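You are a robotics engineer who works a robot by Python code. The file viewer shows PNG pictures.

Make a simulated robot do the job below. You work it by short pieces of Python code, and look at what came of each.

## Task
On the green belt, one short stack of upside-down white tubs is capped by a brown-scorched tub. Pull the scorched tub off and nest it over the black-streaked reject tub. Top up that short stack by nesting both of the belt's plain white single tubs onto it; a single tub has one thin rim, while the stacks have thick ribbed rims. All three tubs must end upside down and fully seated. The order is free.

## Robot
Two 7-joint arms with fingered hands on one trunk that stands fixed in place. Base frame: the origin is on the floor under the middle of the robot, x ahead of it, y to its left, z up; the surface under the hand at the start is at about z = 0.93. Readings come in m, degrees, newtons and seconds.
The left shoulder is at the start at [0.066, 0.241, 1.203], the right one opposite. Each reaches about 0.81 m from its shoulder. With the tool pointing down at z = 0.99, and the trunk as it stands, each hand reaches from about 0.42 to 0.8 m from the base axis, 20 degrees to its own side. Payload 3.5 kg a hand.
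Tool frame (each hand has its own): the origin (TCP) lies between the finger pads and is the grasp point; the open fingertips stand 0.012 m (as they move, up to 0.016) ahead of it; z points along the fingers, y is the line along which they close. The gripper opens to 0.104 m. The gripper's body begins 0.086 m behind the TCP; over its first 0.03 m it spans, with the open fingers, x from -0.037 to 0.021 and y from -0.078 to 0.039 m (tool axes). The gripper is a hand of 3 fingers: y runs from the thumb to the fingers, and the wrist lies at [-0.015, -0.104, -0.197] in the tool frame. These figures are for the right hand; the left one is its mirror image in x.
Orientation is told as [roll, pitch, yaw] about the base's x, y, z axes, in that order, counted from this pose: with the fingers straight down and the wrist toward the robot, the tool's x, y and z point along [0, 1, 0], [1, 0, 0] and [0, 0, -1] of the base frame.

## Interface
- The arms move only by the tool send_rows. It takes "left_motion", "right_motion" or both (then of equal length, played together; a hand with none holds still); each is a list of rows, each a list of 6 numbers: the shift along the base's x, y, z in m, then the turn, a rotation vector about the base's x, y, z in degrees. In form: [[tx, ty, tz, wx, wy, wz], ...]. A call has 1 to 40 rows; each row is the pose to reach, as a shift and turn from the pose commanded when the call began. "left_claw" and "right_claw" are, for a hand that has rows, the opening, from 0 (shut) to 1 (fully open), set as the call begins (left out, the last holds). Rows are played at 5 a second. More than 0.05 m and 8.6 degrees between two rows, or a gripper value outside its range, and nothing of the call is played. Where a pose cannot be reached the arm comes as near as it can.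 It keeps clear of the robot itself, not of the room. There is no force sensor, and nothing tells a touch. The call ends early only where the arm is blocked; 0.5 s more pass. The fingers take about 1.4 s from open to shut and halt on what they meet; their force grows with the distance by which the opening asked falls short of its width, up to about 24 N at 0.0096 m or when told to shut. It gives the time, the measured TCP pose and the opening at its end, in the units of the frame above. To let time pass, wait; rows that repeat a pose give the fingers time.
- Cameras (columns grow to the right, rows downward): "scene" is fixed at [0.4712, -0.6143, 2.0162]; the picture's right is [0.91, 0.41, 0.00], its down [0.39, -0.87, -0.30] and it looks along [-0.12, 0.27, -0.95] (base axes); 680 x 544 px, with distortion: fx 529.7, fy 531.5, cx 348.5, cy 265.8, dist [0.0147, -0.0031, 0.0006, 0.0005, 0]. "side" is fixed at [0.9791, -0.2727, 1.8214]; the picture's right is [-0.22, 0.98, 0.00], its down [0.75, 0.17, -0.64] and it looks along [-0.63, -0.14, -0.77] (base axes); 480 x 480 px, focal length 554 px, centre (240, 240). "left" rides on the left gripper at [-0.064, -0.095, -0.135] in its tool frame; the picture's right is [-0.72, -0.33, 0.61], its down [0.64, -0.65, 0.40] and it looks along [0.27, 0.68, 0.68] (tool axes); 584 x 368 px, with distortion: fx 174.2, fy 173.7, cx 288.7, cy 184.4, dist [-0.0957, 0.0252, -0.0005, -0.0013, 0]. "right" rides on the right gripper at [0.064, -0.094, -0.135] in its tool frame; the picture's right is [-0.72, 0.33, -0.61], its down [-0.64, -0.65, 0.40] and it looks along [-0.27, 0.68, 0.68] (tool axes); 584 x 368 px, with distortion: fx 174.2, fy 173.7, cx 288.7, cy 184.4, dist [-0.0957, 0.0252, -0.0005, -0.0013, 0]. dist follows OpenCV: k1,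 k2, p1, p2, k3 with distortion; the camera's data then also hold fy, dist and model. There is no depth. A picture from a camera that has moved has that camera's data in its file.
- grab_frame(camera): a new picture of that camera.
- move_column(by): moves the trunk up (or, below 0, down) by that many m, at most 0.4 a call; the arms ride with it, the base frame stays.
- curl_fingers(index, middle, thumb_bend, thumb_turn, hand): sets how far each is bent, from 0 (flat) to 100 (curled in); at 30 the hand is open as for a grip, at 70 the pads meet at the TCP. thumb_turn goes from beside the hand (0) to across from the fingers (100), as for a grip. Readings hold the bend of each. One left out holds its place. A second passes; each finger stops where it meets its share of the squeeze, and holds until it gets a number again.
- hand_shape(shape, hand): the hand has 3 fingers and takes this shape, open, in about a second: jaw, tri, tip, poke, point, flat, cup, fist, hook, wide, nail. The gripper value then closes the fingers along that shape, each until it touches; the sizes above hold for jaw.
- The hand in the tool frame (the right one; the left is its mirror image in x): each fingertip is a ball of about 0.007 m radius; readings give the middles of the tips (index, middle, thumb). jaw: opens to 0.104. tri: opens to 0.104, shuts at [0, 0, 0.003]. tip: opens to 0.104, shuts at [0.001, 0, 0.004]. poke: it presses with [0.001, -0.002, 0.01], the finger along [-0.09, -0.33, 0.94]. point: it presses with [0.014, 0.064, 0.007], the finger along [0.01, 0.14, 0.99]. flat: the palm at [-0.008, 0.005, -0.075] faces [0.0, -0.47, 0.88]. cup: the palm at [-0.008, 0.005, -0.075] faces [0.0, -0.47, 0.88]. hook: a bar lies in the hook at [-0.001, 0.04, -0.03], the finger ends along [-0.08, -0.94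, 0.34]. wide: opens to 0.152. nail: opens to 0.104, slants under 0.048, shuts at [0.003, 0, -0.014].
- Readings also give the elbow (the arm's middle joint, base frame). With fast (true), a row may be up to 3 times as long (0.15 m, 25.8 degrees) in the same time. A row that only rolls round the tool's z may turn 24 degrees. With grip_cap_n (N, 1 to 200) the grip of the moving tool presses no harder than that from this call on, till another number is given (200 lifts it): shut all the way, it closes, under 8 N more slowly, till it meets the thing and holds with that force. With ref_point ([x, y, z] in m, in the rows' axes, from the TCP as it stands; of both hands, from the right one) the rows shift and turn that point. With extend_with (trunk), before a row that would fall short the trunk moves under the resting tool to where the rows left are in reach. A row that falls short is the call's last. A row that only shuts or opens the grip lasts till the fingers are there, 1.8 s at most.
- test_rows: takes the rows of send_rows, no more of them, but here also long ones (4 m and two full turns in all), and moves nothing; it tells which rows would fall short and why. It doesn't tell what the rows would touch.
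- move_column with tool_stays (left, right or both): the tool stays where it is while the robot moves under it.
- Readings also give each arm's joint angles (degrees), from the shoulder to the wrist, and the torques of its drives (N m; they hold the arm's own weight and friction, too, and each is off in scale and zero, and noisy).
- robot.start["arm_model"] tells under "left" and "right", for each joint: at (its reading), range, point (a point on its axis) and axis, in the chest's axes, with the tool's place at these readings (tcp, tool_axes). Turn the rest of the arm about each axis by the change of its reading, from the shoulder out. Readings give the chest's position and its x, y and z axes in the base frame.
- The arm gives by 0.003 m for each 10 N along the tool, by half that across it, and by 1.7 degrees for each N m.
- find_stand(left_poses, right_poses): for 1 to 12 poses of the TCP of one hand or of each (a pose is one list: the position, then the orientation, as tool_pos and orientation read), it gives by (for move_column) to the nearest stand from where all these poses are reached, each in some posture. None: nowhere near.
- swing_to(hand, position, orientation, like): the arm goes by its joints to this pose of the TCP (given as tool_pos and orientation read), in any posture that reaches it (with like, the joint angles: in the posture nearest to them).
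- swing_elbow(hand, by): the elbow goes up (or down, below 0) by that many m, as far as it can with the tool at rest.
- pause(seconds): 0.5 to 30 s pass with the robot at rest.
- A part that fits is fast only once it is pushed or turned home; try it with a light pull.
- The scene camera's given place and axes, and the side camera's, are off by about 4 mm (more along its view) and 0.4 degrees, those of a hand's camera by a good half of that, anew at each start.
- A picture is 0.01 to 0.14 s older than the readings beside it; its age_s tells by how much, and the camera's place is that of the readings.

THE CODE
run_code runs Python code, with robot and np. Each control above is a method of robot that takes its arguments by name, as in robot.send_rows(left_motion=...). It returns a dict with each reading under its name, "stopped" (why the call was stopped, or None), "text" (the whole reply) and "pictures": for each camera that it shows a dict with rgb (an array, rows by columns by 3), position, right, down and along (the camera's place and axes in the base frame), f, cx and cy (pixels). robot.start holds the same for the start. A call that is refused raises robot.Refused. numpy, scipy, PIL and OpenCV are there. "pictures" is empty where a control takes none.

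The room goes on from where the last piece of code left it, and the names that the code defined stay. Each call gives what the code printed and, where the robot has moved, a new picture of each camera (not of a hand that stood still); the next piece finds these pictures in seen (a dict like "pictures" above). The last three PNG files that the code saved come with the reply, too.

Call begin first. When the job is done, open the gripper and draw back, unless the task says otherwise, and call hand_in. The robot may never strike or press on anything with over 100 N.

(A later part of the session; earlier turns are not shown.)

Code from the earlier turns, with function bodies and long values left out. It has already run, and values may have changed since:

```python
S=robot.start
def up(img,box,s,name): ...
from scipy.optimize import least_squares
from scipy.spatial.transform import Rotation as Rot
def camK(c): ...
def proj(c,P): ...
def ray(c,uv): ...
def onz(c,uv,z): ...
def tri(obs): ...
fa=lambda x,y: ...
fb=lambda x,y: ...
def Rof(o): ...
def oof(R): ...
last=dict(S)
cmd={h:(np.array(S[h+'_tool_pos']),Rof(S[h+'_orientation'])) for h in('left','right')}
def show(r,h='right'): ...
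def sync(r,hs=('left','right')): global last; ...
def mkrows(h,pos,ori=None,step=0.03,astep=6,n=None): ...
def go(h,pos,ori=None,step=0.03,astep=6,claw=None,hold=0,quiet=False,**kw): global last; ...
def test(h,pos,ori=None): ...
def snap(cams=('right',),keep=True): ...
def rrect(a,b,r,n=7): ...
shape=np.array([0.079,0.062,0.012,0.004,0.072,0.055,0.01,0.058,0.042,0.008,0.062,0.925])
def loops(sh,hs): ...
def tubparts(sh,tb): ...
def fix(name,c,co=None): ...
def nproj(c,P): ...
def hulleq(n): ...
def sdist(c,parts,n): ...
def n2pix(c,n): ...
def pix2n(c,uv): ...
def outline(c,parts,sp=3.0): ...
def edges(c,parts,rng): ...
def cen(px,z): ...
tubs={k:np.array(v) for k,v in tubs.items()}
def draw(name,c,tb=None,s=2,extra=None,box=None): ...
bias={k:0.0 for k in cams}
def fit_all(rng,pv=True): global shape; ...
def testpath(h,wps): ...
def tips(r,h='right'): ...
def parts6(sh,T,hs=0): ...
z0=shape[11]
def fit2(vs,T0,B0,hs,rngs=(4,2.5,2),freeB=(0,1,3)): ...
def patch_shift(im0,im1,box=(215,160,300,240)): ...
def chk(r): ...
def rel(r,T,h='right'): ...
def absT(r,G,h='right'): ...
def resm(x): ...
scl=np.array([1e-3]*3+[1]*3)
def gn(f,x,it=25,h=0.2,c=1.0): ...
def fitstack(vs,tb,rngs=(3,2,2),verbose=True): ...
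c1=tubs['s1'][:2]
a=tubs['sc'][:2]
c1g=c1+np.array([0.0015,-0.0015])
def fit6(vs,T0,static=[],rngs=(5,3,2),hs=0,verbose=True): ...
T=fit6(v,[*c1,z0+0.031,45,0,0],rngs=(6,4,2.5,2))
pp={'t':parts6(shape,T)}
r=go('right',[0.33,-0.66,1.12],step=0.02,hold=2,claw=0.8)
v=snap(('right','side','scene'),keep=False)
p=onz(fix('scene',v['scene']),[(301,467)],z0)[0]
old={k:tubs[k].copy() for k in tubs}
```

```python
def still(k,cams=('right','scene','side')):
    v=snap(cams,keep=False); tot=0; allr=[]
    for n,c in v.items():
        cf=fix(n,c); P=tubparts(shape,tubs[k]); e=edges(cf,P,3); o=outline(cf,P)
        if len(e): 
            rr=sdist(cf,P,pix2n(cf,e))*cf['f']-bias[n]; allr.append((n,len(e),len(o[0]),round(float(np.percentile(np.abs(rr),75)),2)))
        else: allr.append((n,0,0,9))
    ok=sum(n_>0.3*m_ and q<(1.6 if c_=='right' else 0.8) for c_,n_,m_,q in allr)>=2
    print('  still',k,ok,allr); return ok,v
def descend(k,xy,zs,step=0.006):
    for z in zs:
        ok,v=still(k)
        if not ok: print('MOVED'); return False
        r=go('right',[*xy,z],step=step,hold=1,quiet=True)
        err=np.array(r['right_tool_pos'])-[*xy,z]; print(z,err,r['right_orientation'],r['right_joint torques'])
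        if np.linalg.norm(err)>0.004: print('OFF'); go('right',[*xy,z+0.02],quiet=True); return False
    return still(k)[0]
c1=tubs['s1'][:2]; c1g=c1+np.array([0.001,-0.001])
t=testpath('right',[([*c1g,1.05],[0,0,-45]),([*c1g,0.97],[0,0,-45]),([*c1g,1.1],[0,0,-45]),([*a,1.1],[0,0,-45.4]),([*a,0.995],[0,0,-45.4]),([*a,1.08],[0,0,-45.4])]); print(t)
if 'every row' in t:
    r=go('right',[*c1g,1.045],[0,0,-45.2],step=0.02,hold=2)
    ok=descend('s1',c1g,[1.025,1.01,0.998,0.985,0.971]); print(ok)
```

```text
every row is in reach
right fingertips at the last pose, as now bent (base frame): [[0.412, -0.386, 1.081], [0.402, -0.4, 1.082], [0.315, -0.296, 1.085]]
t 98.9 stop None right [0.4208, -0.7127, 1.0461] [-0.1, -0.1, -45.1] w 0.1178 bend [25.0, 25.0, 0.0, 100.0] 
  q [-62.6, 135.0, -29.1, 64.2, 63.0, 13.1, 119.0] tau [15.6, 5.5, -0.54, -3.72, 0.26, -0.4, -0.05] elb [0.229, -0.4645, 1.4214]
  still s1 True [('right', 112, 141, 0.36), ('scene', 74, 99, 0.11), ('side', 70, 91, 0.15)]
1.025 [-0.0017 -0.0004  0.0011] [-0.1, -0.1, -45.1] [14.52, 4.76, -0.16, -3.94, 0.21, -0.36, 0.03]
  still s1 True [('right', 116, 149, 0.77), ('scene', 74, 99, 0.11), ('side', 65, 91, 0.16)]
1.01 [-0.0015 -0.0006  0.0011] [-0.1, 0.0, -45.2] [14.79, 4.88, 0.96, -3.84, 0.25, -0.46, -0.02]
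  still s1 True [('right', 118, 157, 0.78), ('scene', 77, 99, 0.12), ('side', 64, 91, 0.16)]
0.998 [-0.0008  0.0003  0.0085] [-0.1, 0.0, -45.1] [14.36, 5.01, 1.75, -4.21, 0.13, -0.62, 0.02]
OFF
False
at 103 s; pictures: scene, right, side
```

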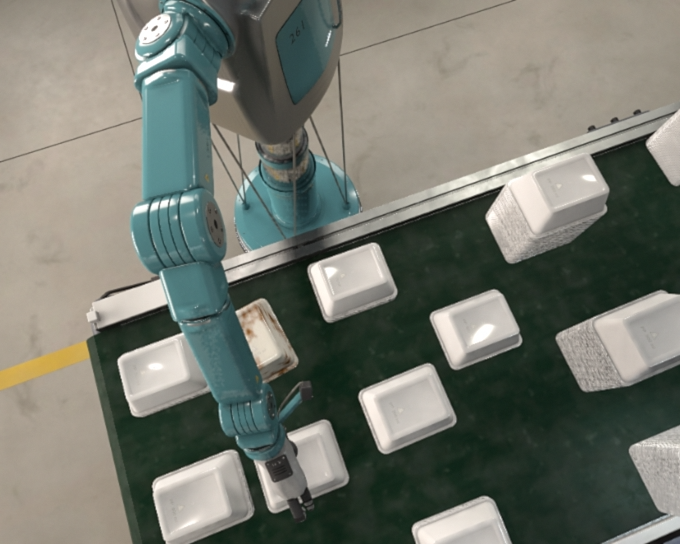

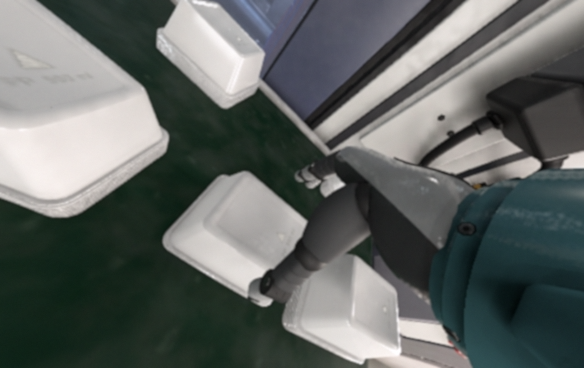

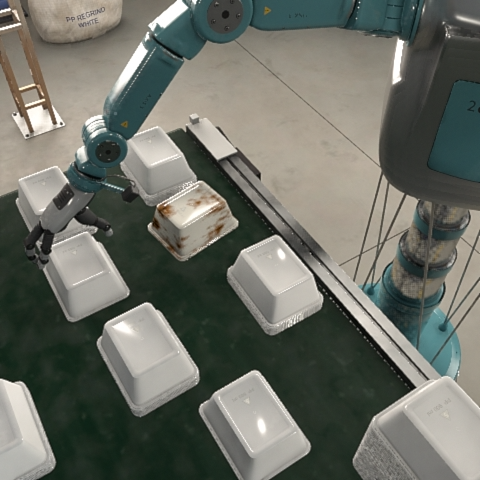

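```python
show(last); print(last['text'][-400:]); print(cmd['right'][0], last['chest position'])
r=go('right',[*c1g,1.05],step=0.01,hold=1)
r=robot.swing_elbow(hand='right',by=-0.12); show(r); print(r['chest position'])
```

```text
t 102.8 stop None right [0.4201, -0.7118, 1.0281] [-0.1, 0.0, -45.2] w 0.1178 bend [25.0, 25.0, 0.0, 100.0] 
  q [-61.0, 125.4, -14.5, 62.7, 0.7, 6.3, 166.5] tau [13.14, 7.11, 1.34, -4.07, 0.19, -0.56, 0.05] elb [0.1981, -0.4926, 1.4109]
ight_joint angles: [-61.0, 125.4, -14.5, 62.7, 0.7, 6.3, 166.5]
right_joint torques: [13.14, 7.11, 1.34, -4.07, 0.19, -0.56, 0.05]
right_elbow: [0.1981, -0.4926, 1.4109]
right joints allow a turn about the tool's z of: [10.0, -20.0]
trunk travel left (down, up): [-0.452, 0.302]
chest position: [0.0137, 0.0, 1.3574]
chest axes: [[0.9993, 0.0, -0.0383], [0.0, 1.0, -0.0002], [0.0383, 0.0002, 0.9993]]
[ 0.4215 -0.7131  1.018 ] [0.0137, 0.0, 1.3574]
t 104.3 stop None right [0.4204, -0.7127, 1.0592] [-0.1, 0.0, -45.2] w 0.1178 bend [25.0, 25.0, 0.0, 100.0] 
  q [-54.1, 128.6, -22.1, 65.8, 10.4, 8.2, 159.1] tau [13.14, 8.37, 1.3, -4.33, 0.08, -0.58, 0.07] elb [0.1972, -0.4818, 1.4343]
t 105.9 stop None right [0.4202, -0.713, 1.0592] [-0.2, 0.0, -45.2] w 0.1178 bend [25.0, 25.0, 0.0, 100.0] 
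  q [-62.3, 138.9, -35.5, 65.8, 72.3, 17.2, 115.0] tau [15.74, 5.3, -1.06, -3.89, 0.18, -0.37, 0.12] elb [0.237, -0.4481, 1.4301]
[0.0136, -0.0003, 1.3574]
at 106 s; pictures: scene, right, side
```

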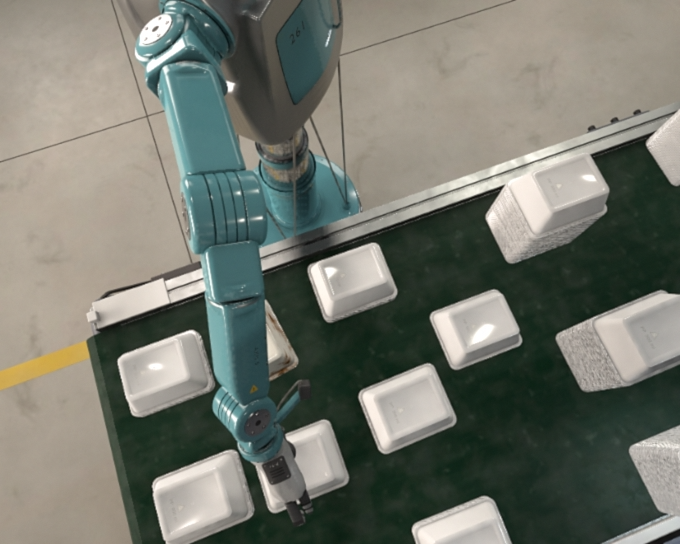

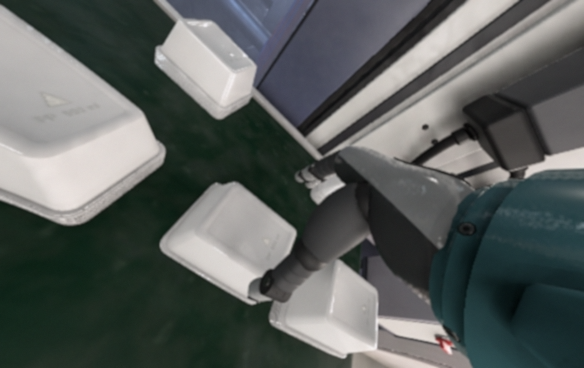

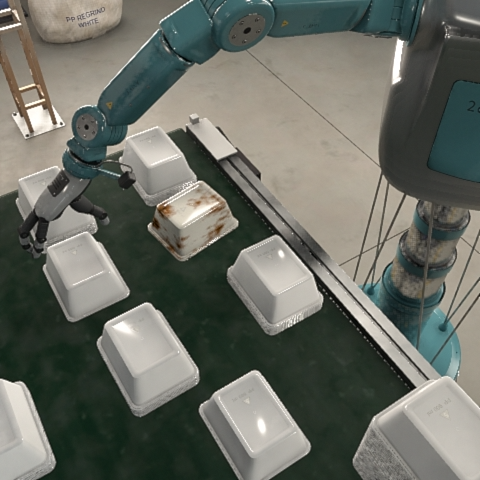

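```python
sync(r)
r=go('right',[0.40,-0.68,1.20],[0,0,-45],step=0.02,hold=2); sync(r)
try:
    r=robot.swing_to(hand='right',position=[0.42,-0.70,1.16],orientation=[0,0,-45],like=[0,75,30,75,55,-70,35]); sync(r); show(r)
except robot.Refused as e: print('refused',e)
```

```text
t 108.4 stop None right [0.3996, -0.6822, 1.1995] [-0.1, 0.1, -45.3] w 0.1178 bend [25.0, 25.0, 0.0, 100.0] 
  q [-31.0, 146.7, -44.8, 82.9, 28.2, 16.5, 148.1] tau [12.1, 10.61, 0.15, -4.38, 0.3, -0.55, -0.02] elb [0.1838, -0.4224, 1.5478]
t 110.9 stop None right [0.4189, -0.7006, 1.1593] [0.0, 0.0, -44.9] w 0.1178 bend [25.0, 25.0, 0.0, 100.0] 
  q [-21.9, 94.5, 18.4, 74.3, 73.3, -54.6, 38.7] tau [9.11, 14.83, 7.67, -0.51, -0.22, 0.52, 0.12] elb [0.0722, -0.5393, 1.373]
at 111 s; pictures: scene, right, side
```

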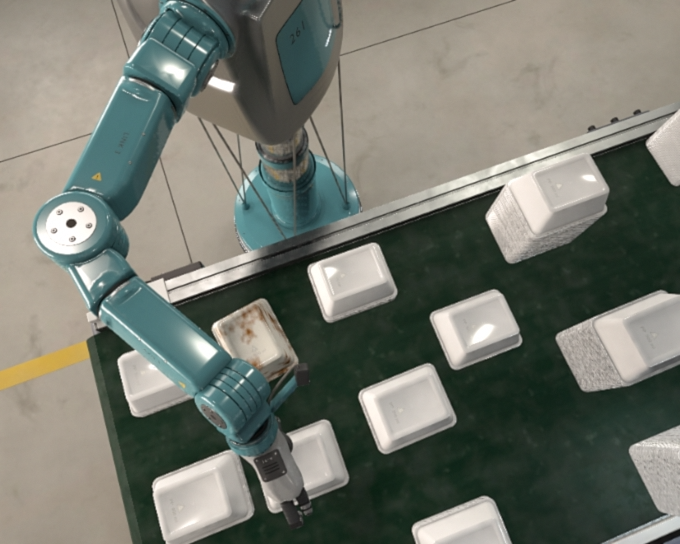

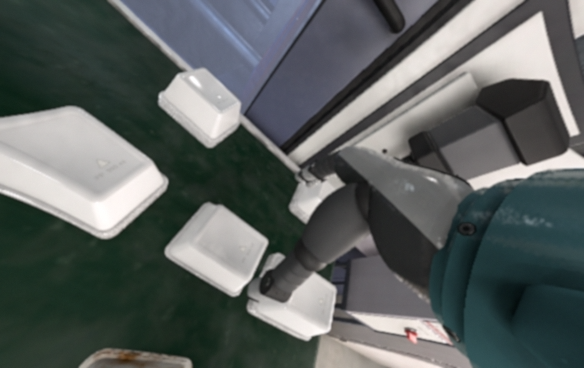

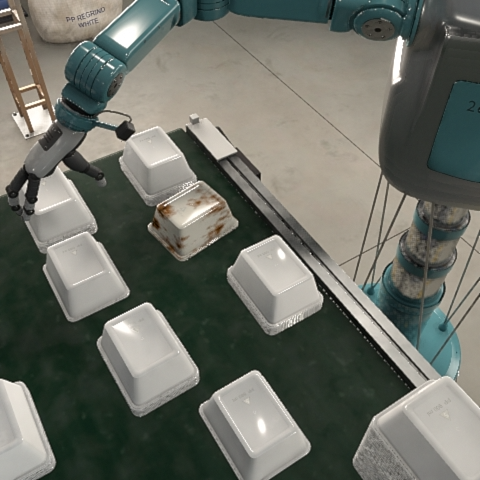

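```python
cmd['right']=(np.array([0.42,-0.70,1.16]),Rof([0,0,-45]))
t=testpath('right',[([*c1g,1.05],[0,0,-45]),([*c1g,0.97],[0,0,-45]),([*c1g,1.1],[0,0,-45]),([*a,1.1],[0,0,-45.4]),([*a,0.995],[0,0,-45.4]),([*a,1.08],[0,0,-45.4])]); print(t)
if 'every row' in t:
    r=go('right',[*c1g,1.04],[0,0,-45.2],step=0.02,hold=2)
    ok=descend('s1',c1g,[1.02,1.008,0.996,0.984,0.971]); print(ok); show(last)
```

```text
right hand would fall short: row 2 (row 2: joint 1 at its end (1 is at the shoulder); short by 0.037 m and 0.0 degrees; another posture of the arm reaches the last pose; with extend_with the robot looks for a place from which the rows are in reach)
right fingertips at the last pose, as now bent (base frame): [[0.413, -0.386, 1.08], [0.403, -0.4, 1.081], [0.316, -0.295, 1.084]]
at 111 s; pictures: scene, side
```

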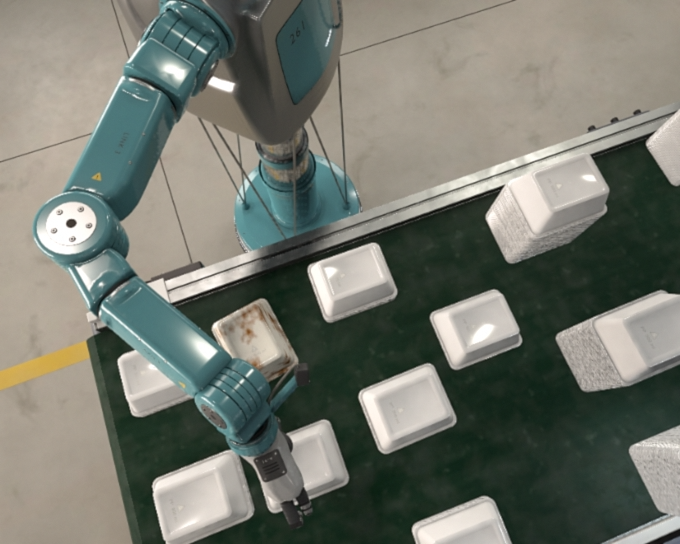

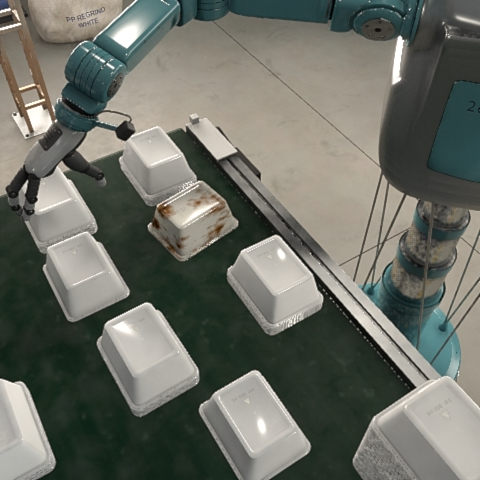

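```python
r=robot.swing_elbow(hand='right',by=-0.12); show(r)
t=testpath('right',[([*c1g,1.05],[0,0,-45]),([*c1g,0.97],[0,0,-45]),([*c1g,1.1],[0,0,-45]),([*a,1.1],[0,0,-45.4]),([*a,0.995],[0,0,-45.4]),([*a,1.08],[0,0,-45.4])]); print(t)
```

```text
t 112.5 stop None right [0.4221, -0.7, 1.1592] [0.0, -0.1, -44.9] w 0.1178 bend [25.0, 25.0, 0.0, 100.0] 
  q [-44.5, 92.6, 44.2, 74.2, 70.6, -57.0, 37.8] tau [10.26, 11.25, 7.61, -0.16, -0.28, 0.44, 0.05] elb [0.0683, -0.5418, 1.366]
right hand would fall short: row 2 (row 2: joint 1 at its end (1 is at the shoulder); short by 0.037 m and 0.0 degrees; another posture of the arm reaches the last pose; with extend_with the robot looks for a place from which the rows are in reach)
right fingertips at the last pose, as now bent (base frame): [[0.413, -0.386, 1.08], [0.403, -0.4, 1.081], [0.316, -0.295, 1.084]]
at 112 s; pictures: scene, side
```

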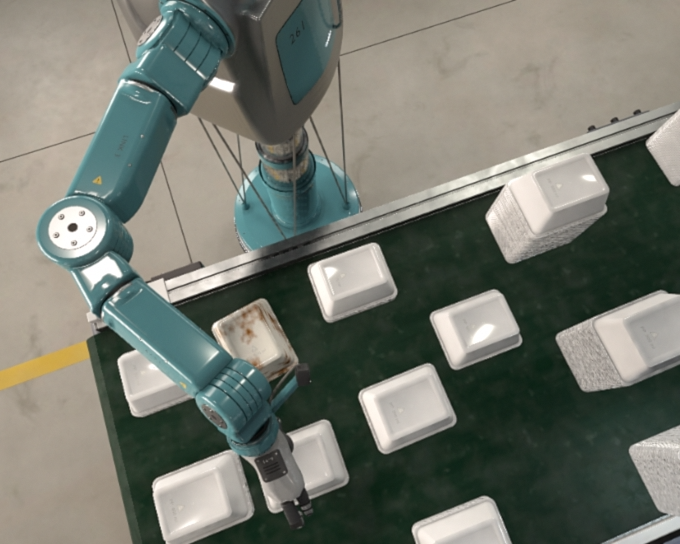

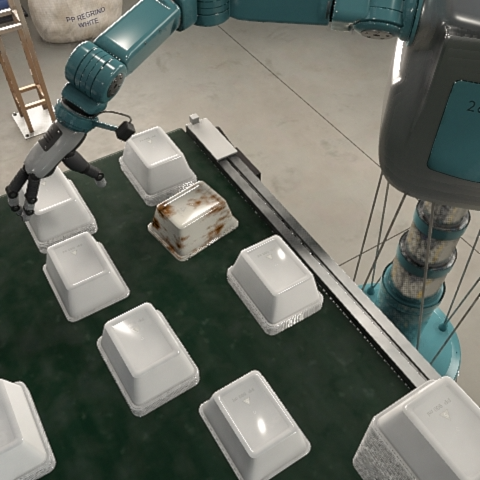

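```python
AM=S['arm_model']['right']
def fk(q,r=None,AM=AM):
    r=last if r is None else r
    C=np.array(r['chest axes']).T; cp=np.array(r['chest position'])
    R=np.eye(3); t=np.zeros(3); el=None
    for i in range(7):
        ax=np.array(AM['axis'][i]); p=np.array(AM['point'][i])
        if i==3: el=R@p+t
        Ri=Rot.from_rotvec(ax/np.linalg.norm(ax)*np.radians(q[i]-AM['at'][i])).as_matrix()
        t=R@(p-Ri@p)+t; R=R@Ri
    return cp+C@(R@np.array(AM['tcp'])+t),C@R@np.array(AM['tool_axes']).T,cp+C@el
last=r
print(fk(r['right_joint angles'])[0],oof(fk(r['right_joint angles'])[1]),r['right_tool_pos'])
lim=np.array(AM['range'])
def ik(p,o,q0,w=0.02):
    Rt=Rof(o)
    def f(q):
        P,R,_=fk(q); return np.r_[(P-p)*1000,Rot.from_matrix(R@Rt.T).as_rotvec(degrees=True)*3,w*(q-q0)]
    s=least_squares(f,np.clip(q0,lim[:,0]+1,lim[:,1]-1),bounds=(lim[:,0],lim[:,1]))
    return s.x,np.linalg.norm(s.fun[:6])
q0=np.array([12,57,-10,90,25,-80,60.])
for p in ([0.42,-0.70,1.16],[*c1g,1.05],[*c1g,0.97],[*a,1.1],[*a,1.0],[*tubs['s2'][:2],0.97],[*tubs['s2'][:2],1.1]):
    q,e=ik(np.array(p),[0,0,-45],q0); print(np.round(p,3),np.round(q),round(e,2),fk(q)[2])
```

```text
[ 0.4204 -0.6999  1.1596] [ -0.0541  -0.1849 -44.9372] [0.4221, -0.7, 1.1592]
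[ 0.42 -0.7   1.16] [ 21.  72.   7.  74.  49. -75.  26.] 0.01 [ 0.0897 -0.5282  1.2789]
[ 0.422 -0.713  1.05 ] [ 16.  65.   2.  65.  46. -60.  25.] 0.02 [ 0.0918 -0.515   1.2418]
[ 0.422 -0.713  0.97 ] [ 19.  59.  -4.  54.  44. -49.  22.] 0.03 [ 0.1069 -0.4973  1.2131]
[ 0.363 -0.344  1.1  ] [  22.   57.  -24.  140.   28. -115.   86.] 0.03 [ 0.1169 -0.4884  1.2032]
[ 0.363 -0.344  1.   ] [   3.   46.  -20.  131.    7. -101.   78.] 0.01 [ 0.0638 -0.4499  1.1396]
[ 0.636 -0.325  0.97 ] [ 52.  16. -32.  49.   1. -72.  62.] 0.03 [ 0.2755 -0.3065  1.1862]
[ 0.636 -0.325  1.1  ] [ 60.  20. -31.  65.   7. -91.  57.] 0.02 [ 0.2902 -0.3294  1.2218]
at 112 s; pictures: none, as the robot has not moved
```

```python
r=robot.swing_to(hand='right',position=[0.42,-0.70,1.16],orientation=[0,0,-45],like=[24,68,7,74,45,-78,24]); sync(r); show(r)
cmd['right']=(np.array([0.42,-0.70,1.16]),Rof([0,0,-45]))
t=testpath('right',[([*c1g,1.05],[0,0,-45]),([*c1g,0.97],[0,0,-45]),([*c1g,1.1],[0,0,-45]),([*a,1.1],[0,0,-45.4]),([*a,0.995],[0,0,-45.4]),([*a,1.08],[0,0,-45.4])]); print(t)
if 'every row' in t:
    r=go('right',[*c1g,1.04],[0,0,-45.2],step=0.02,hold=2)
    ok=descend('s1',c1g,[1.02,1.008,0.996,0.984,0.971]); print(ok); show(last)
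```

```text
t 114.9 stop None right [0.422, -0.7002, 1.1594] [-0.1, 0.3, -45.1] w 0.1178 bend [25.0, 25.0, 0.0, 100.0] 
  q [22.5, 69.2, 8.7, 73.7, 45.5, -77.6, 24.0] tau [10.57, 13.59, 6.3, 2.46, -0.29, 0.41, 0.03] elb [0.0974, -0.5233, 1.2695]
every row is in reach
right fingertips at the last pose, as now bent (base frame): [[0.413, -0.386, 1.08], [0.403, -0.4, 1.081], [0.316, -0.295, 1.084]]
t 116.8 stop None right [0.4213, -0.7133, 1.0379] [-0.2, 0.2, -44.9] w 0.1178 bend [25.0, 25.0, 0.0, 100.0] 
  q [17.2, 60.1, 7.5, 63.3, 40.8, -61.6, 20.8] tau [9.98, 14.09, 6.1, 3.35, -0.22, 0.55, 0.09] elb [0.0975, -0.5019, 1.2217]
  still s1 True [('right', 112, 141, 1.18), ('scene', 73, 99, 0.11), ('side', 67, 91, 0.16)]
1.02 [ 0.0007  0.0002 -0.0011] [-0.1, 0.0, -45.0] [10.25, 14.0, 5.63, 3.22, -0.13, 0.53, 0.07]
  still s1 True [('right', 115, 151, 0.42), ('scene', 75, 99, 0.11), ('side', 66, 91, 0.16)]
1.008 [-0.0011 -0.0001 -0.0002] [-0.1, 0.0, -45.0] [10.05, 13.48, 5.59, 3.42, -0.1, 0.48, 0.04]
  still s1 True [('right', 117, 156, 1.45), ('scene', 76, 99, 0.12), ('side', 65, 91, 0.17)]
0.996 [-0.0003  0.0001  0.0009] [-0.1, 0.1, -45.0] [10.17, 14.4, 5.24, 3.47, -0.07, 0.46, 0.07]
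  still s1 True [('right', 126, 162, 0.76), ('scene', 78, 99, 0.12), ('side', 62, 91, 0.16)]
0.984 [-0.0009 -0.0009 -0.0005] [-0.1, 0.0, -45.0] [10.12, 13.91, 5.4, 3.47, -0.09, 0.51, 0.04]
  still s1 True [('right', 130, 171, 1.2), ('scene', 77, 99, 0.13), ('side', 58, 91, 0.15)]
0.971 [-0.0007 -0.0004 -0.0011] [-0.1, 0.2, -45.1] [10.34, 14.08, 5.2, 3.55, -0.09, 0.45, 0.09]
  still s1 True [('right', 125, 180, 1.07), ('scene', 77, 99, 0.11), ('side', 50, 91, 0.16)]
True
t 123.2 stop None right [0.4208, -0.7135, 0.9699] [-0.1, 0.2, -45.1] w 0.1178 bend [25.0, 25.0, 0.0, 100.0] 
  q [19.2, 54.5, 4.6, 53.7, 38.3, -51.9, 17.5] tau [10.34, 14.08, 5.2, 3.55, -0.09, 0.45, 0.09] elb [0.1122, -0.4877, 1.2005]
at 123 s; pictures: scene, right, side
```

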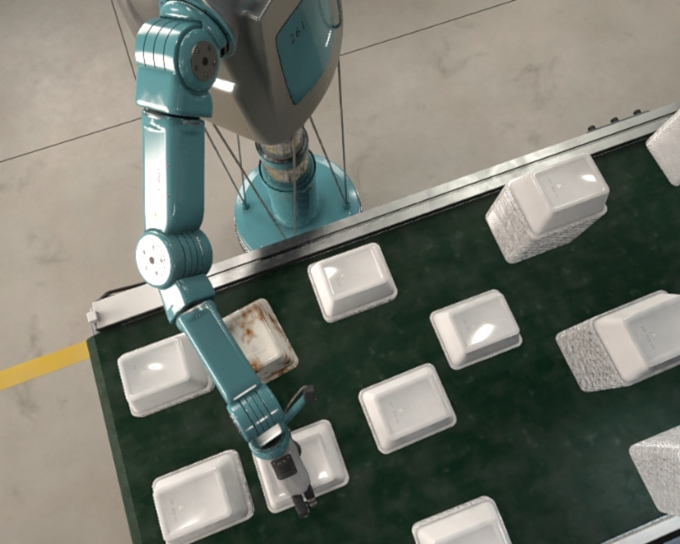

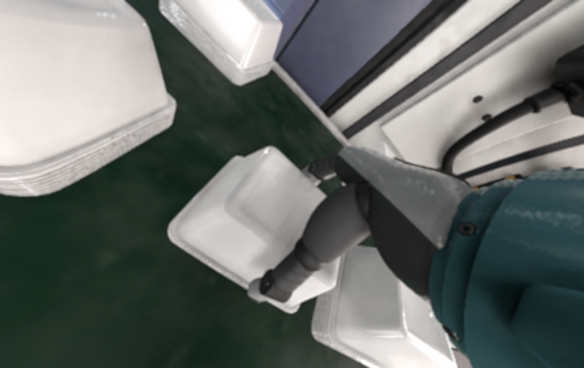

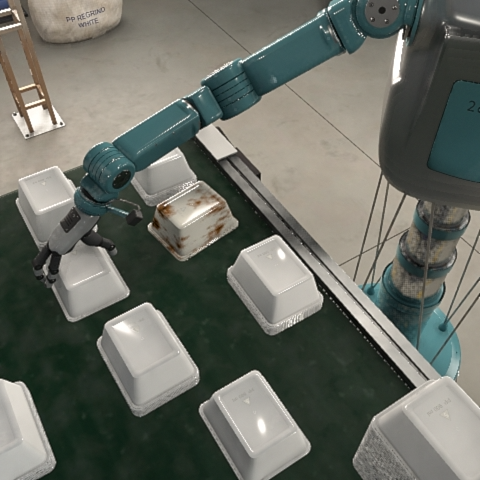

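```python
r=robot.send_rows(right_motion=[[0]*6]*2,right_claw=0.4,grip_cap_n=6); show(r); print(r['right_fingertips'])
r=robot.pause(seconds=0.7); print(r['right_width'],r['right_fingertips'])
if 0.083<r['right_width']<0.102:
    for z in (0.979,0.99,1.005):
        r=go('right',[*c1g,z],step=0.004,hold=1,quiet=True); print(r['right_tool_pos'],r['right_width'],r['right_bend'],r['right_fingertips'])
    v=snap(('right','side','scene'),keep=False)
    T=fit6(v,[*c1,z0+0.028,45,0,0],rngs=(6,4,2.5,2)); print('depth of tips',T[2]+shape[10]-tips(r)[:,2])
    pp={'t':parts6(shape,T)}
    draw('right',v['right'],pp,extra=tips(r),s=4,box=(130,110,380,350)).save('a.png'); draw('side',v['side'],pp,extra=tips(r),s=5,box=(0,170,170,340)).save('b.png')
```

```text
t 124.6 stop None right [0.42, -0.7135, 0.9727] [-0.1, -0.2, -45.1] w 0.0905 bend [36.0, 35.0, 35.0, 98.0] 
  q [19.0, 54.5, 4.7, 53.9, 38.2, -51.8, 17.7] tau [10.18, 12.2, 4.02, 2.48, -0.07, 0.13, -0.09] elb [0.1102, -0.487, 1.1989]
[[0.0053, 0.052, 0.0043], [-0.0104, 0.0531, 0.0032], [0.0001, -0.0562, 0.0028]]
0.0904 [[0.0059, 0.051, 0.0037], [-0.0114, 0.0524, 0.0038], [-0.0007, -0.0563, 0.0014]]
[0.421, -0.7126, 0.9792] 0.0885 [39.0, 38.0, 33.0, 98.0] [[0.006, 0.0474, 0.0036], [-0.0117, 0.0493, 0.0037], [-0.0007, -0.0566, 0.0026]]
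[0.4218, -0.7148, 0.9893] 0.0888 [39.0, 38.0, 32.0, 98.0] [[0.0057, 0.0466, 0.0041], [-0.0117, 0.0493, 0.0037], [-0.0014, -0.0553, 0.0027]]
[0.4221, -0.7126, 1.0044] 0.0888 [39.0, 38.0, 32.0, 98.0] [[0.0057, 0.0466, 0.0041], [-0.0117, 0.0493, 0.0037], [-0.0014, -0.0553, 0.0027]]
fit [ 0.4173 -0.7088  0.952  45.5708 12.7665 -1.142 ] n [('right', 117), ('side', 53), ('scene', 77)] med 0.36
depth of tips [0.0176 0.0172 0.016 ]
at 128 s; pictures: scene, right, side, a.png, b.png
```

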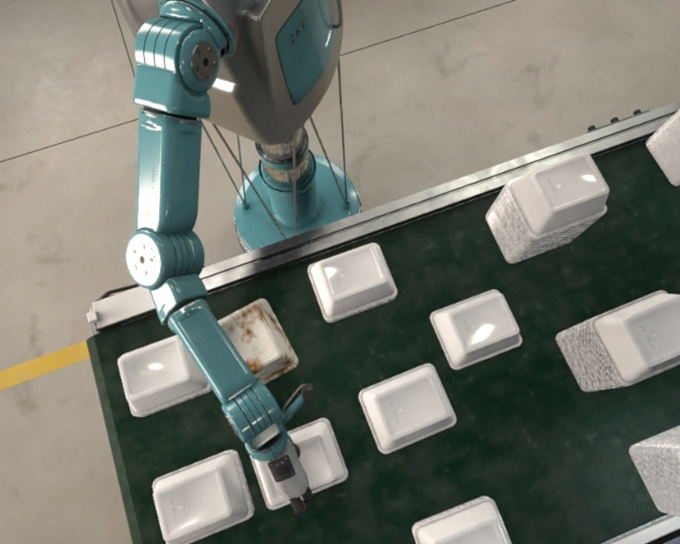

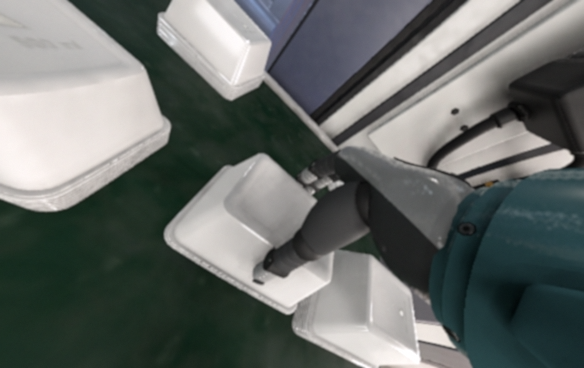

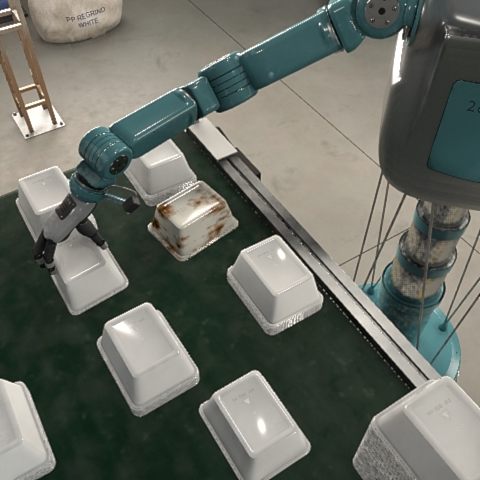

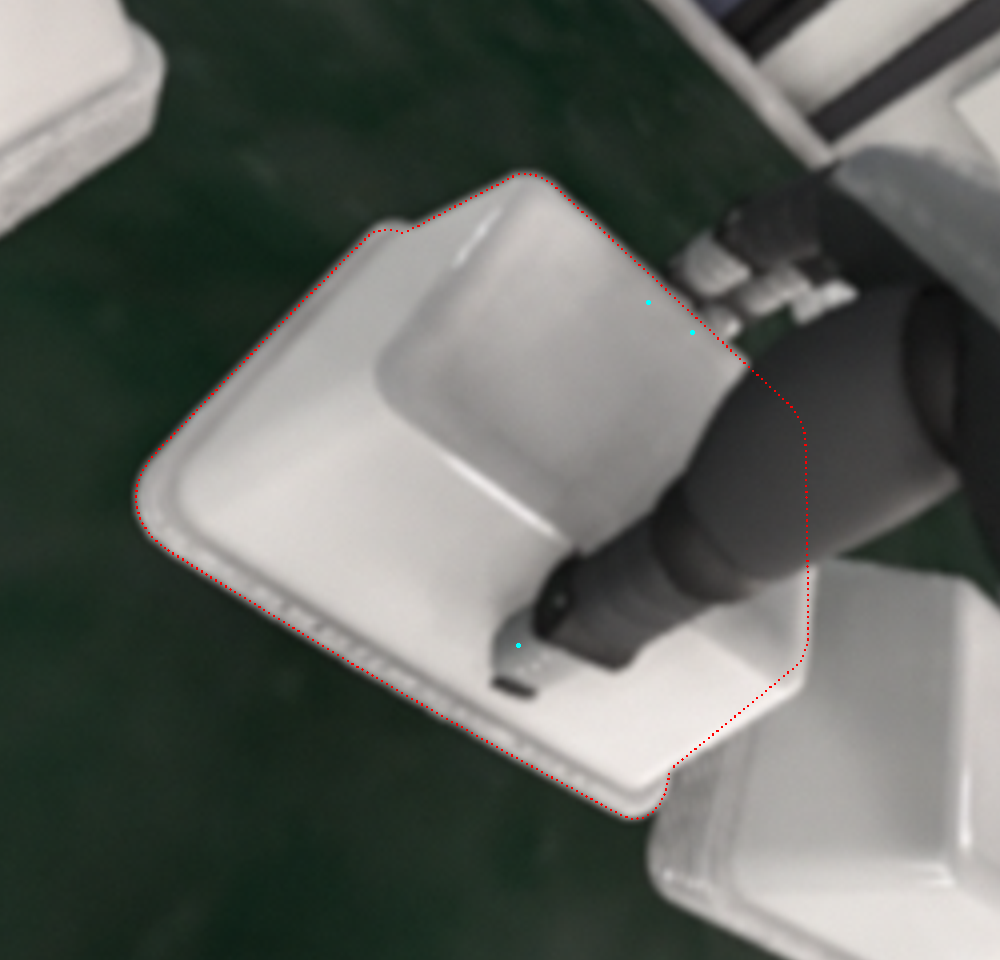

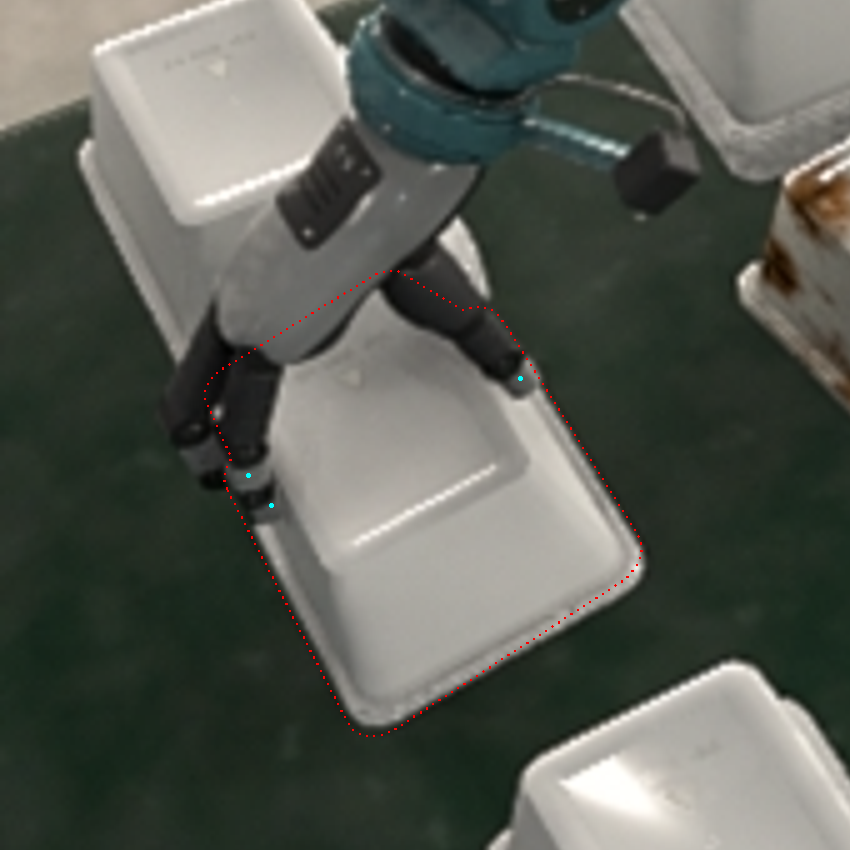

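```python
def score(vs,T,static=[]):
    s=0;tot=0
    for n,c in vs.items():
        cf=fix(n,c); P=parts6(shape,T)+static; e=edges(cf,P,3)
        if len(e):
            e=pix2n(cf,e); rr=sdist(cf,P,e)*cf['f']/(1+0.3*(e**2).sum(1)*(n in('left','right')))-bias[n]; s+=np.exp(-(rr/0.6)**2).sum(); tot+=len(e)
    return s,tot
res=[]
for roll in (0,5,10,15):
    for pit in (-3,0,3):
        TT=fit6(v,[T[0],T[1],T[2]+0.002,45,roll,pit],rngs=(6,6,4,3,2),verbose=False); res.append((score(v,TT),TT))
res.sort(key=lambda t:-t[0][0])
for s_,TT in res: print(s_,TT)
for n in v: print(n,fit6({n:v[n]},res[0][1],rngs=(4,3,2)))
```

```text
(np.float64(173.871476937529), 247) [ 0.4184 -0.7099  0.9507 45.4625  9.0589 -0.8886]
(np.float64(171.9670551958837), 249) [ 0.4183 -0.7098  0.9507 45.4609  9.2457 -0.8957]
(np.float64(170.95906511401762), 250) [ 0.4183 -0.7098  0.9508 45.4608  9.4243 -0.8973]
(np.float64(166.81880412130673), 249) [ 0.4182 -0.7096  0.9509 45.4743  9.853  -0.9234]
(np.float64(166.8099402019149), 250) [ 0.4182 -0.7096  0.9509 45.4648  9.8588 -0.9121]
(np.float64(162.77818505440862), 248) [ 0.4181 -0.7095  0.9511 45.4671 10.2097 -0.9329]
(np.float64(144.7556770303192), 250) [ 0.4173 -0.7088  0.9521 45.5811 12.7672 -1.1373]
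(np.float64(144.75340985496567), 250) [ 0.4173 -0.7088  0.952  45.5783 12.7694 -1.1354]
(np.float64(144.6723383063007), 250) [ 0.4173 -0.7088  0.952  45.5825 12.7514 -1.1577]
(np.float64(144.63639445794664), 250) [ 0.4173 -0.7088  0.952  45.5812 12.7511 -1.1381]
(np.float64(143.89975517005738), 249) [ 0.4173 -0.7088  0.9521 45.5794 12.7645 -1.1281]
(np.float64(142.63840840106624), 248) [ 0.4173 -0.7088  0.9521 45.5698 12.7627 -1.0849]
fit [ 0.418  -0.7096  0.9512 45.6014 10.1641 -1.162 ] n [('right', 118)] med 0.08
right [ 0.418  -0.7096  0.9512 45.6014 10.1641 -1.162 ]
fit [ 0.3905 -0.7283  0.9109 45.7755  6.6666  2.783 ] n [('side', 51)] med 0.06
side [ 0.3905 -0.7283  0.9109 45.7755  6.6666  2.783 ]
fit [ 0.4172 -0.7084  0.9454 45.1788 12.8349  3.217 ] n [('scene', 77)] med 0.35
scene [ 0.4172 -0.7084  0.9454 45.1788 12.8349  3.217 ]
at 128 s; pictures: none, as the robot has not moved
```

```python
T=res[0][1]; G=rel(r,T)
def handpose(G,Tt):
    Rt=Rot.from_euler('xyz',[Tt[4],Tt[5],Tt[3]],degrees=True).as_matrix()
    Rh=Rt@G[1].T; return np.array(Tt[:3])-Rh@G[0],oof(Rh)
r=go('right',[*c1g,1.06],step=0.008,hold=1,quiet=True); print(r['right_width'])
p,o=handpose(G,[0.43,-0.69,1.05,45,0,0]); print(p,o)
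r=go('right',p,o,step=0.01,astep=2,hold=2)
v=snap(('right','side','scene'),keep=False)
T=absT(r,G); print(T)
T=fit6(v,T,rngs=(4,3,2,2)); print(score(v,T))
pp={'t':parts6(shape,T)}
draw('right',v['right'],pp,extra=tips(r),s=4,box=(130,110,380,350)).save('a.png'); draw('side',v['side'],pp,extra=tips(r),s=5,box=(0,150,170,320)).save('b.png'); draw('scene',v['scene'],pp,extra=tips(r),s=5,box=(220,370,390,540)).save('c.png')
```

```text
0.0888
[ 0.4283 -0.6862  1.1037] [ -0.7987  -8.9672 -45.5709]
t 132.1 stop None right [0.4278, -0.686, 1.1048] [-0.6, -9.0, -45.5] w 0.0888 bend [39.0, 38.0, 32.0, 98.0] 
  q [4.7, 61.5, 18.3, 84.4, 33.8, -66.5, 33.1] tau [9.86, 14.59, 7.06, 2.99, -0.28, 0.48, 0.02] elb [0.0689, -0.5114, 1.2211]
[ 0.4297 -0.6897  1.0511 45.102  -0.0348 -0.1959]
fit [ 0.4308 -0.6881  1.0536 44.9865 -3.7311  0.441 ] n [('right', 101), ('side', 41), ('scene', 64)] med 0.21
(np.float64(155.58324656862217), 245)
at 132 s; pictures: scene, right, side, a.png, b.png, c.png
```

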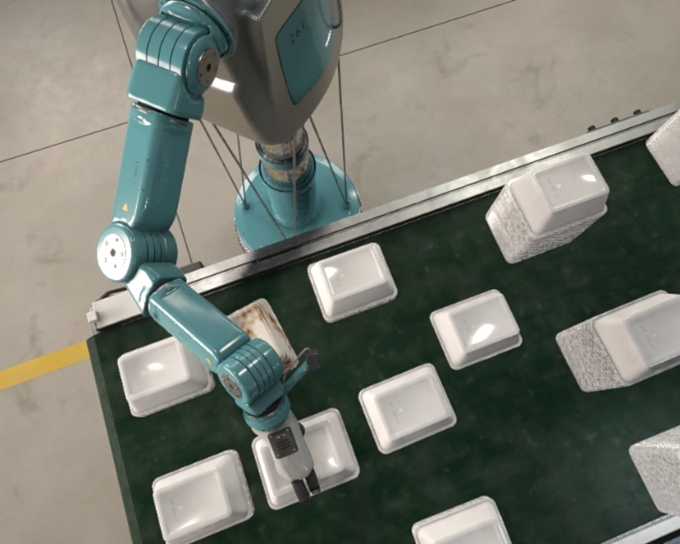

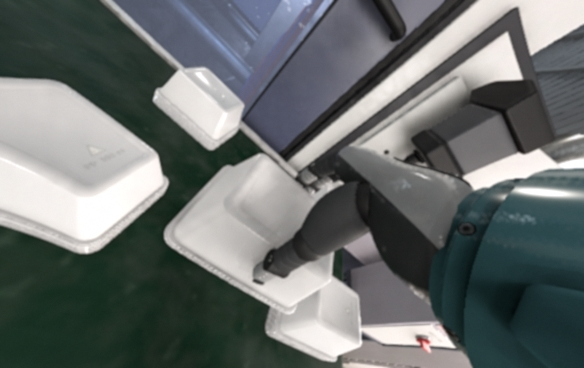

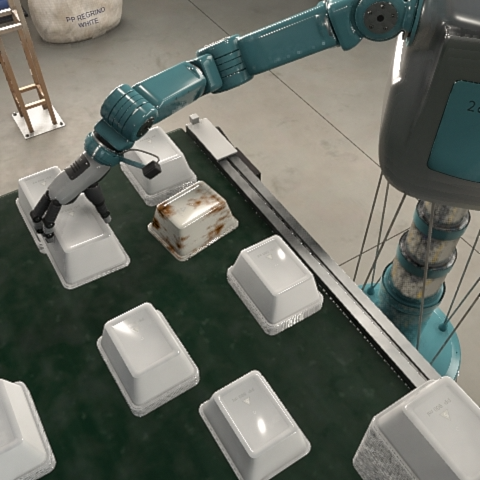

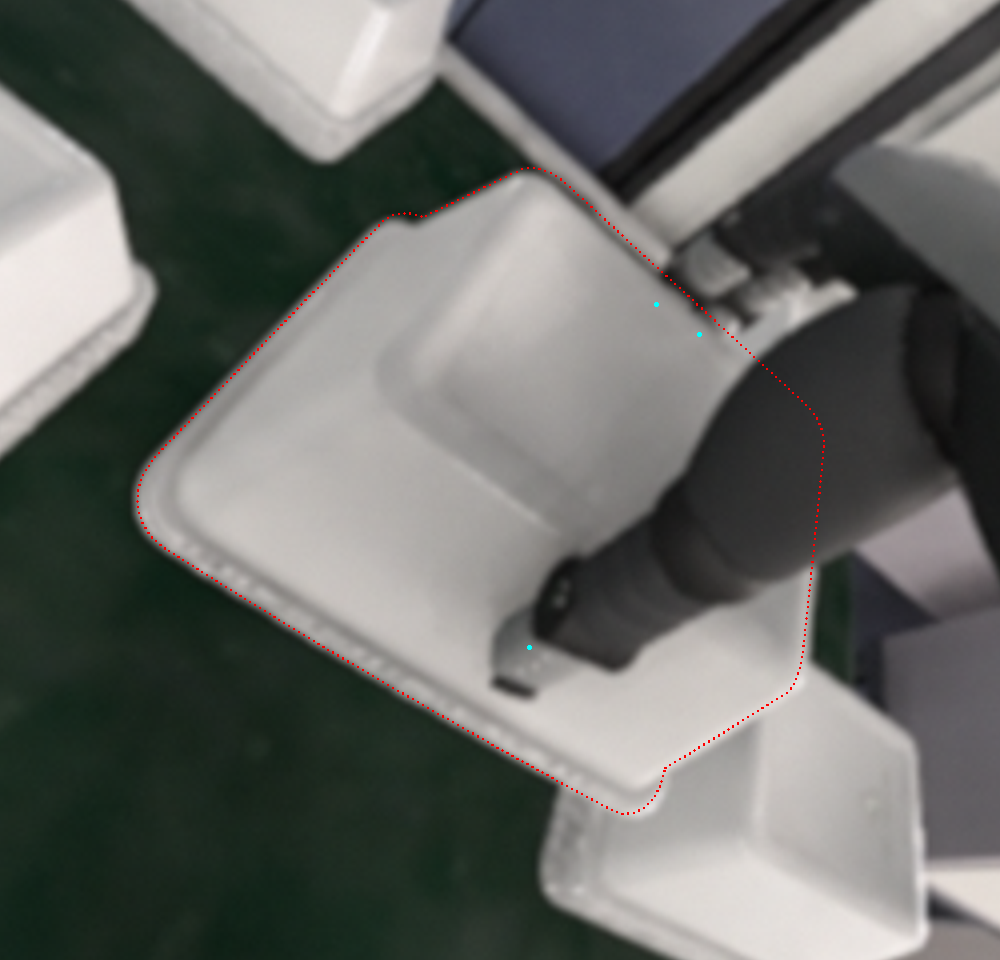

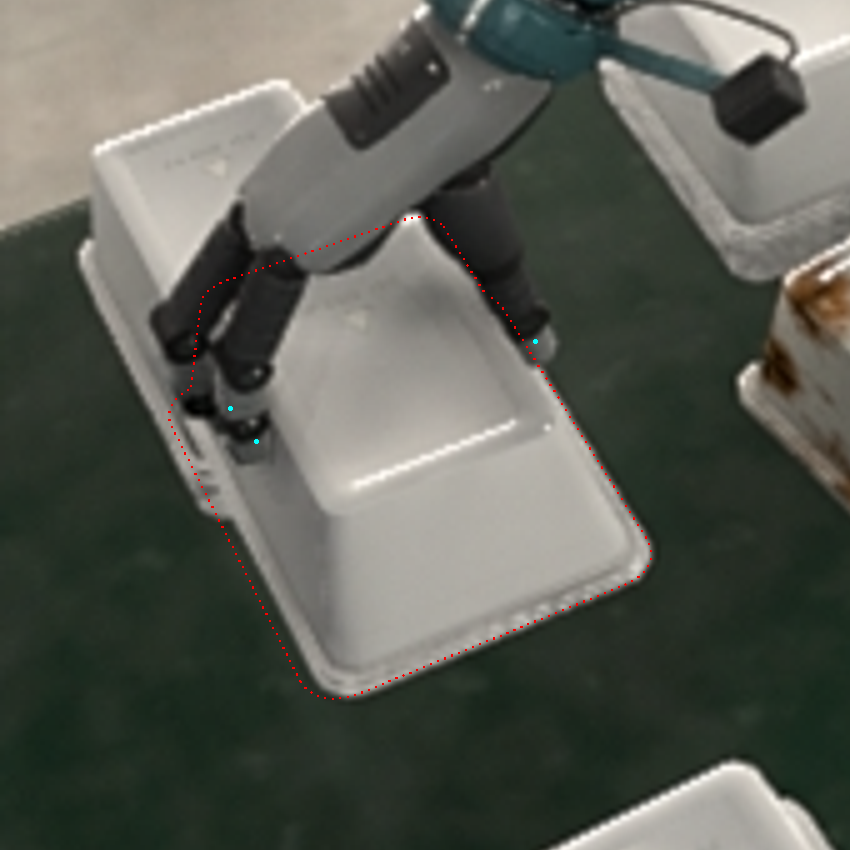

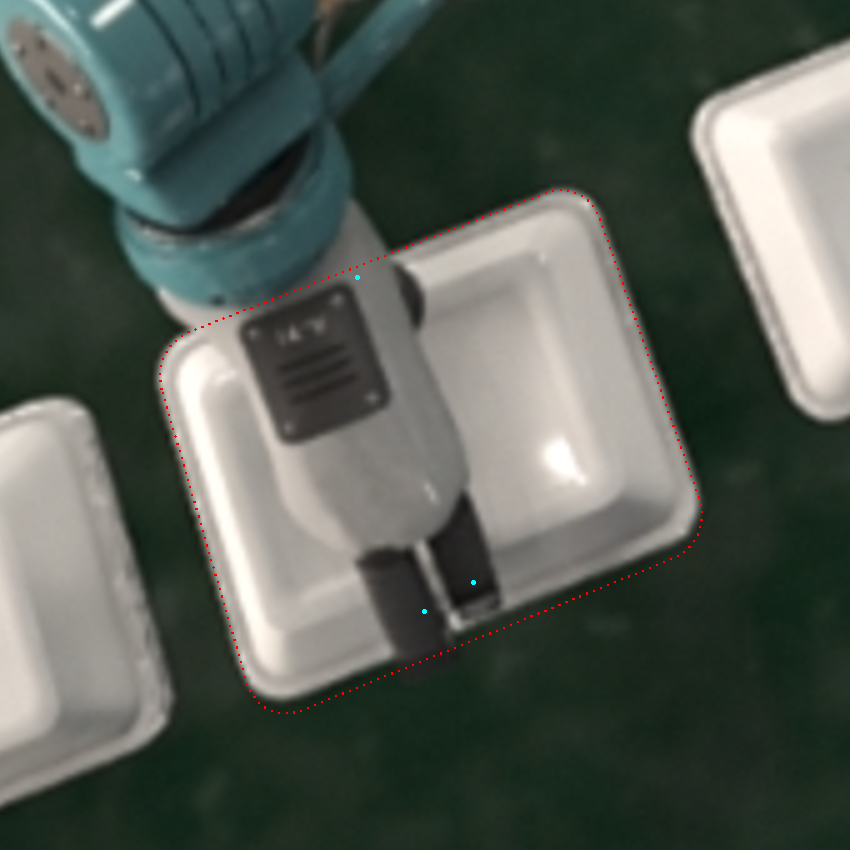

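```python
def parts8(T):
    sh=shape.copy(); sh[1]-=T[6]; sh[5]-=T[6]; sh[8]-=T[7]; return parts6(sh,T[:6])
s8=np.array([1e-3]*3+[1]*3+[1e-3]*2)
def fit8(vs,T0,static=[],rngs=(5,3,2),verbose=True):
    T=np.r_[T0,[0.002,0.0]][:8] if len(T0)==6 else np.array(T0)
    for rng in rngs:
        obs=[]
        for n,c in vs.items():
            cf=fix(n,c); e=edges(cf,parts8(T)+static,rng)
            if len(e)>3: obs.append((n,cf,pix2n(c,e)))
        def res(x):
            P=parts8(x*s8)+static
            return np.concatenate([sdist(cf,P,e)*cf['f']/(1+0.3*(e**2).sum(1)*(n in('left','right')))-bias[n] for n,cf,e in obs]+[[x[7]*0.7]])
        x,rr,_=gn(res,T/s8,c=0.7,h=0.1); T=x*s8
    if verbose: print('fit',T,'n',[(n,len(e)) for n,_,e in obs],'med %.2f'%np.median(np.abs(rr)))
    return T
T=fit8(v,absT(r,G),rngs=(5,4,3,2))
pp={'t':parts8(T)}
draw('right',v['right'],pp,extra=tips(r),s=4,box=(130,110,380,350)).save('a.png'); draw('side',v['side'],pp,extra=tips(r),s=5,box=(0,150,170,320)).save('b.png'); draw('scene',v['scene'],pp,extra=tips(r),s=5,box=(220,370,390,540)).save('c.png')
G=rel(r,T[:6])
st=tubs['sc']
wps=[handpose(G,[st[0],st[1],z,44.6,0,0]) for z in (1.05,0.956,1.03)]; print(wps)
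print(testpath('right',wps))
```

```text
fit [ 0.4291 -0.6862  1.0541 44.9392 -3.896   0.9811  0.0025  0.0025] n [('right', 103), ('side', 52), ('scene', 87)] med 0.15
[(array([ 0.3639, -0.3464,  1.1007]), array([  0.3527,  -5.0953, -45.9896])), (array([ 0.3639, -0.3464,  1.0067]), array([  0.3527,  -5.0953, -45.9896])), (array([ 0.3639, -0.3464,  1.0807]), array([  0.3527,  -5.0953, -45.9896]))]
every row is in reach
right fingertips at the last pose, as now bent (base frame): [[0.401, -0.376, 1.081], [0.39, -0.389, 1.081], [0.325, -0.308, 1.073]]
at 132 s; pictures: scene, side, a.png, b.png, c.png
```

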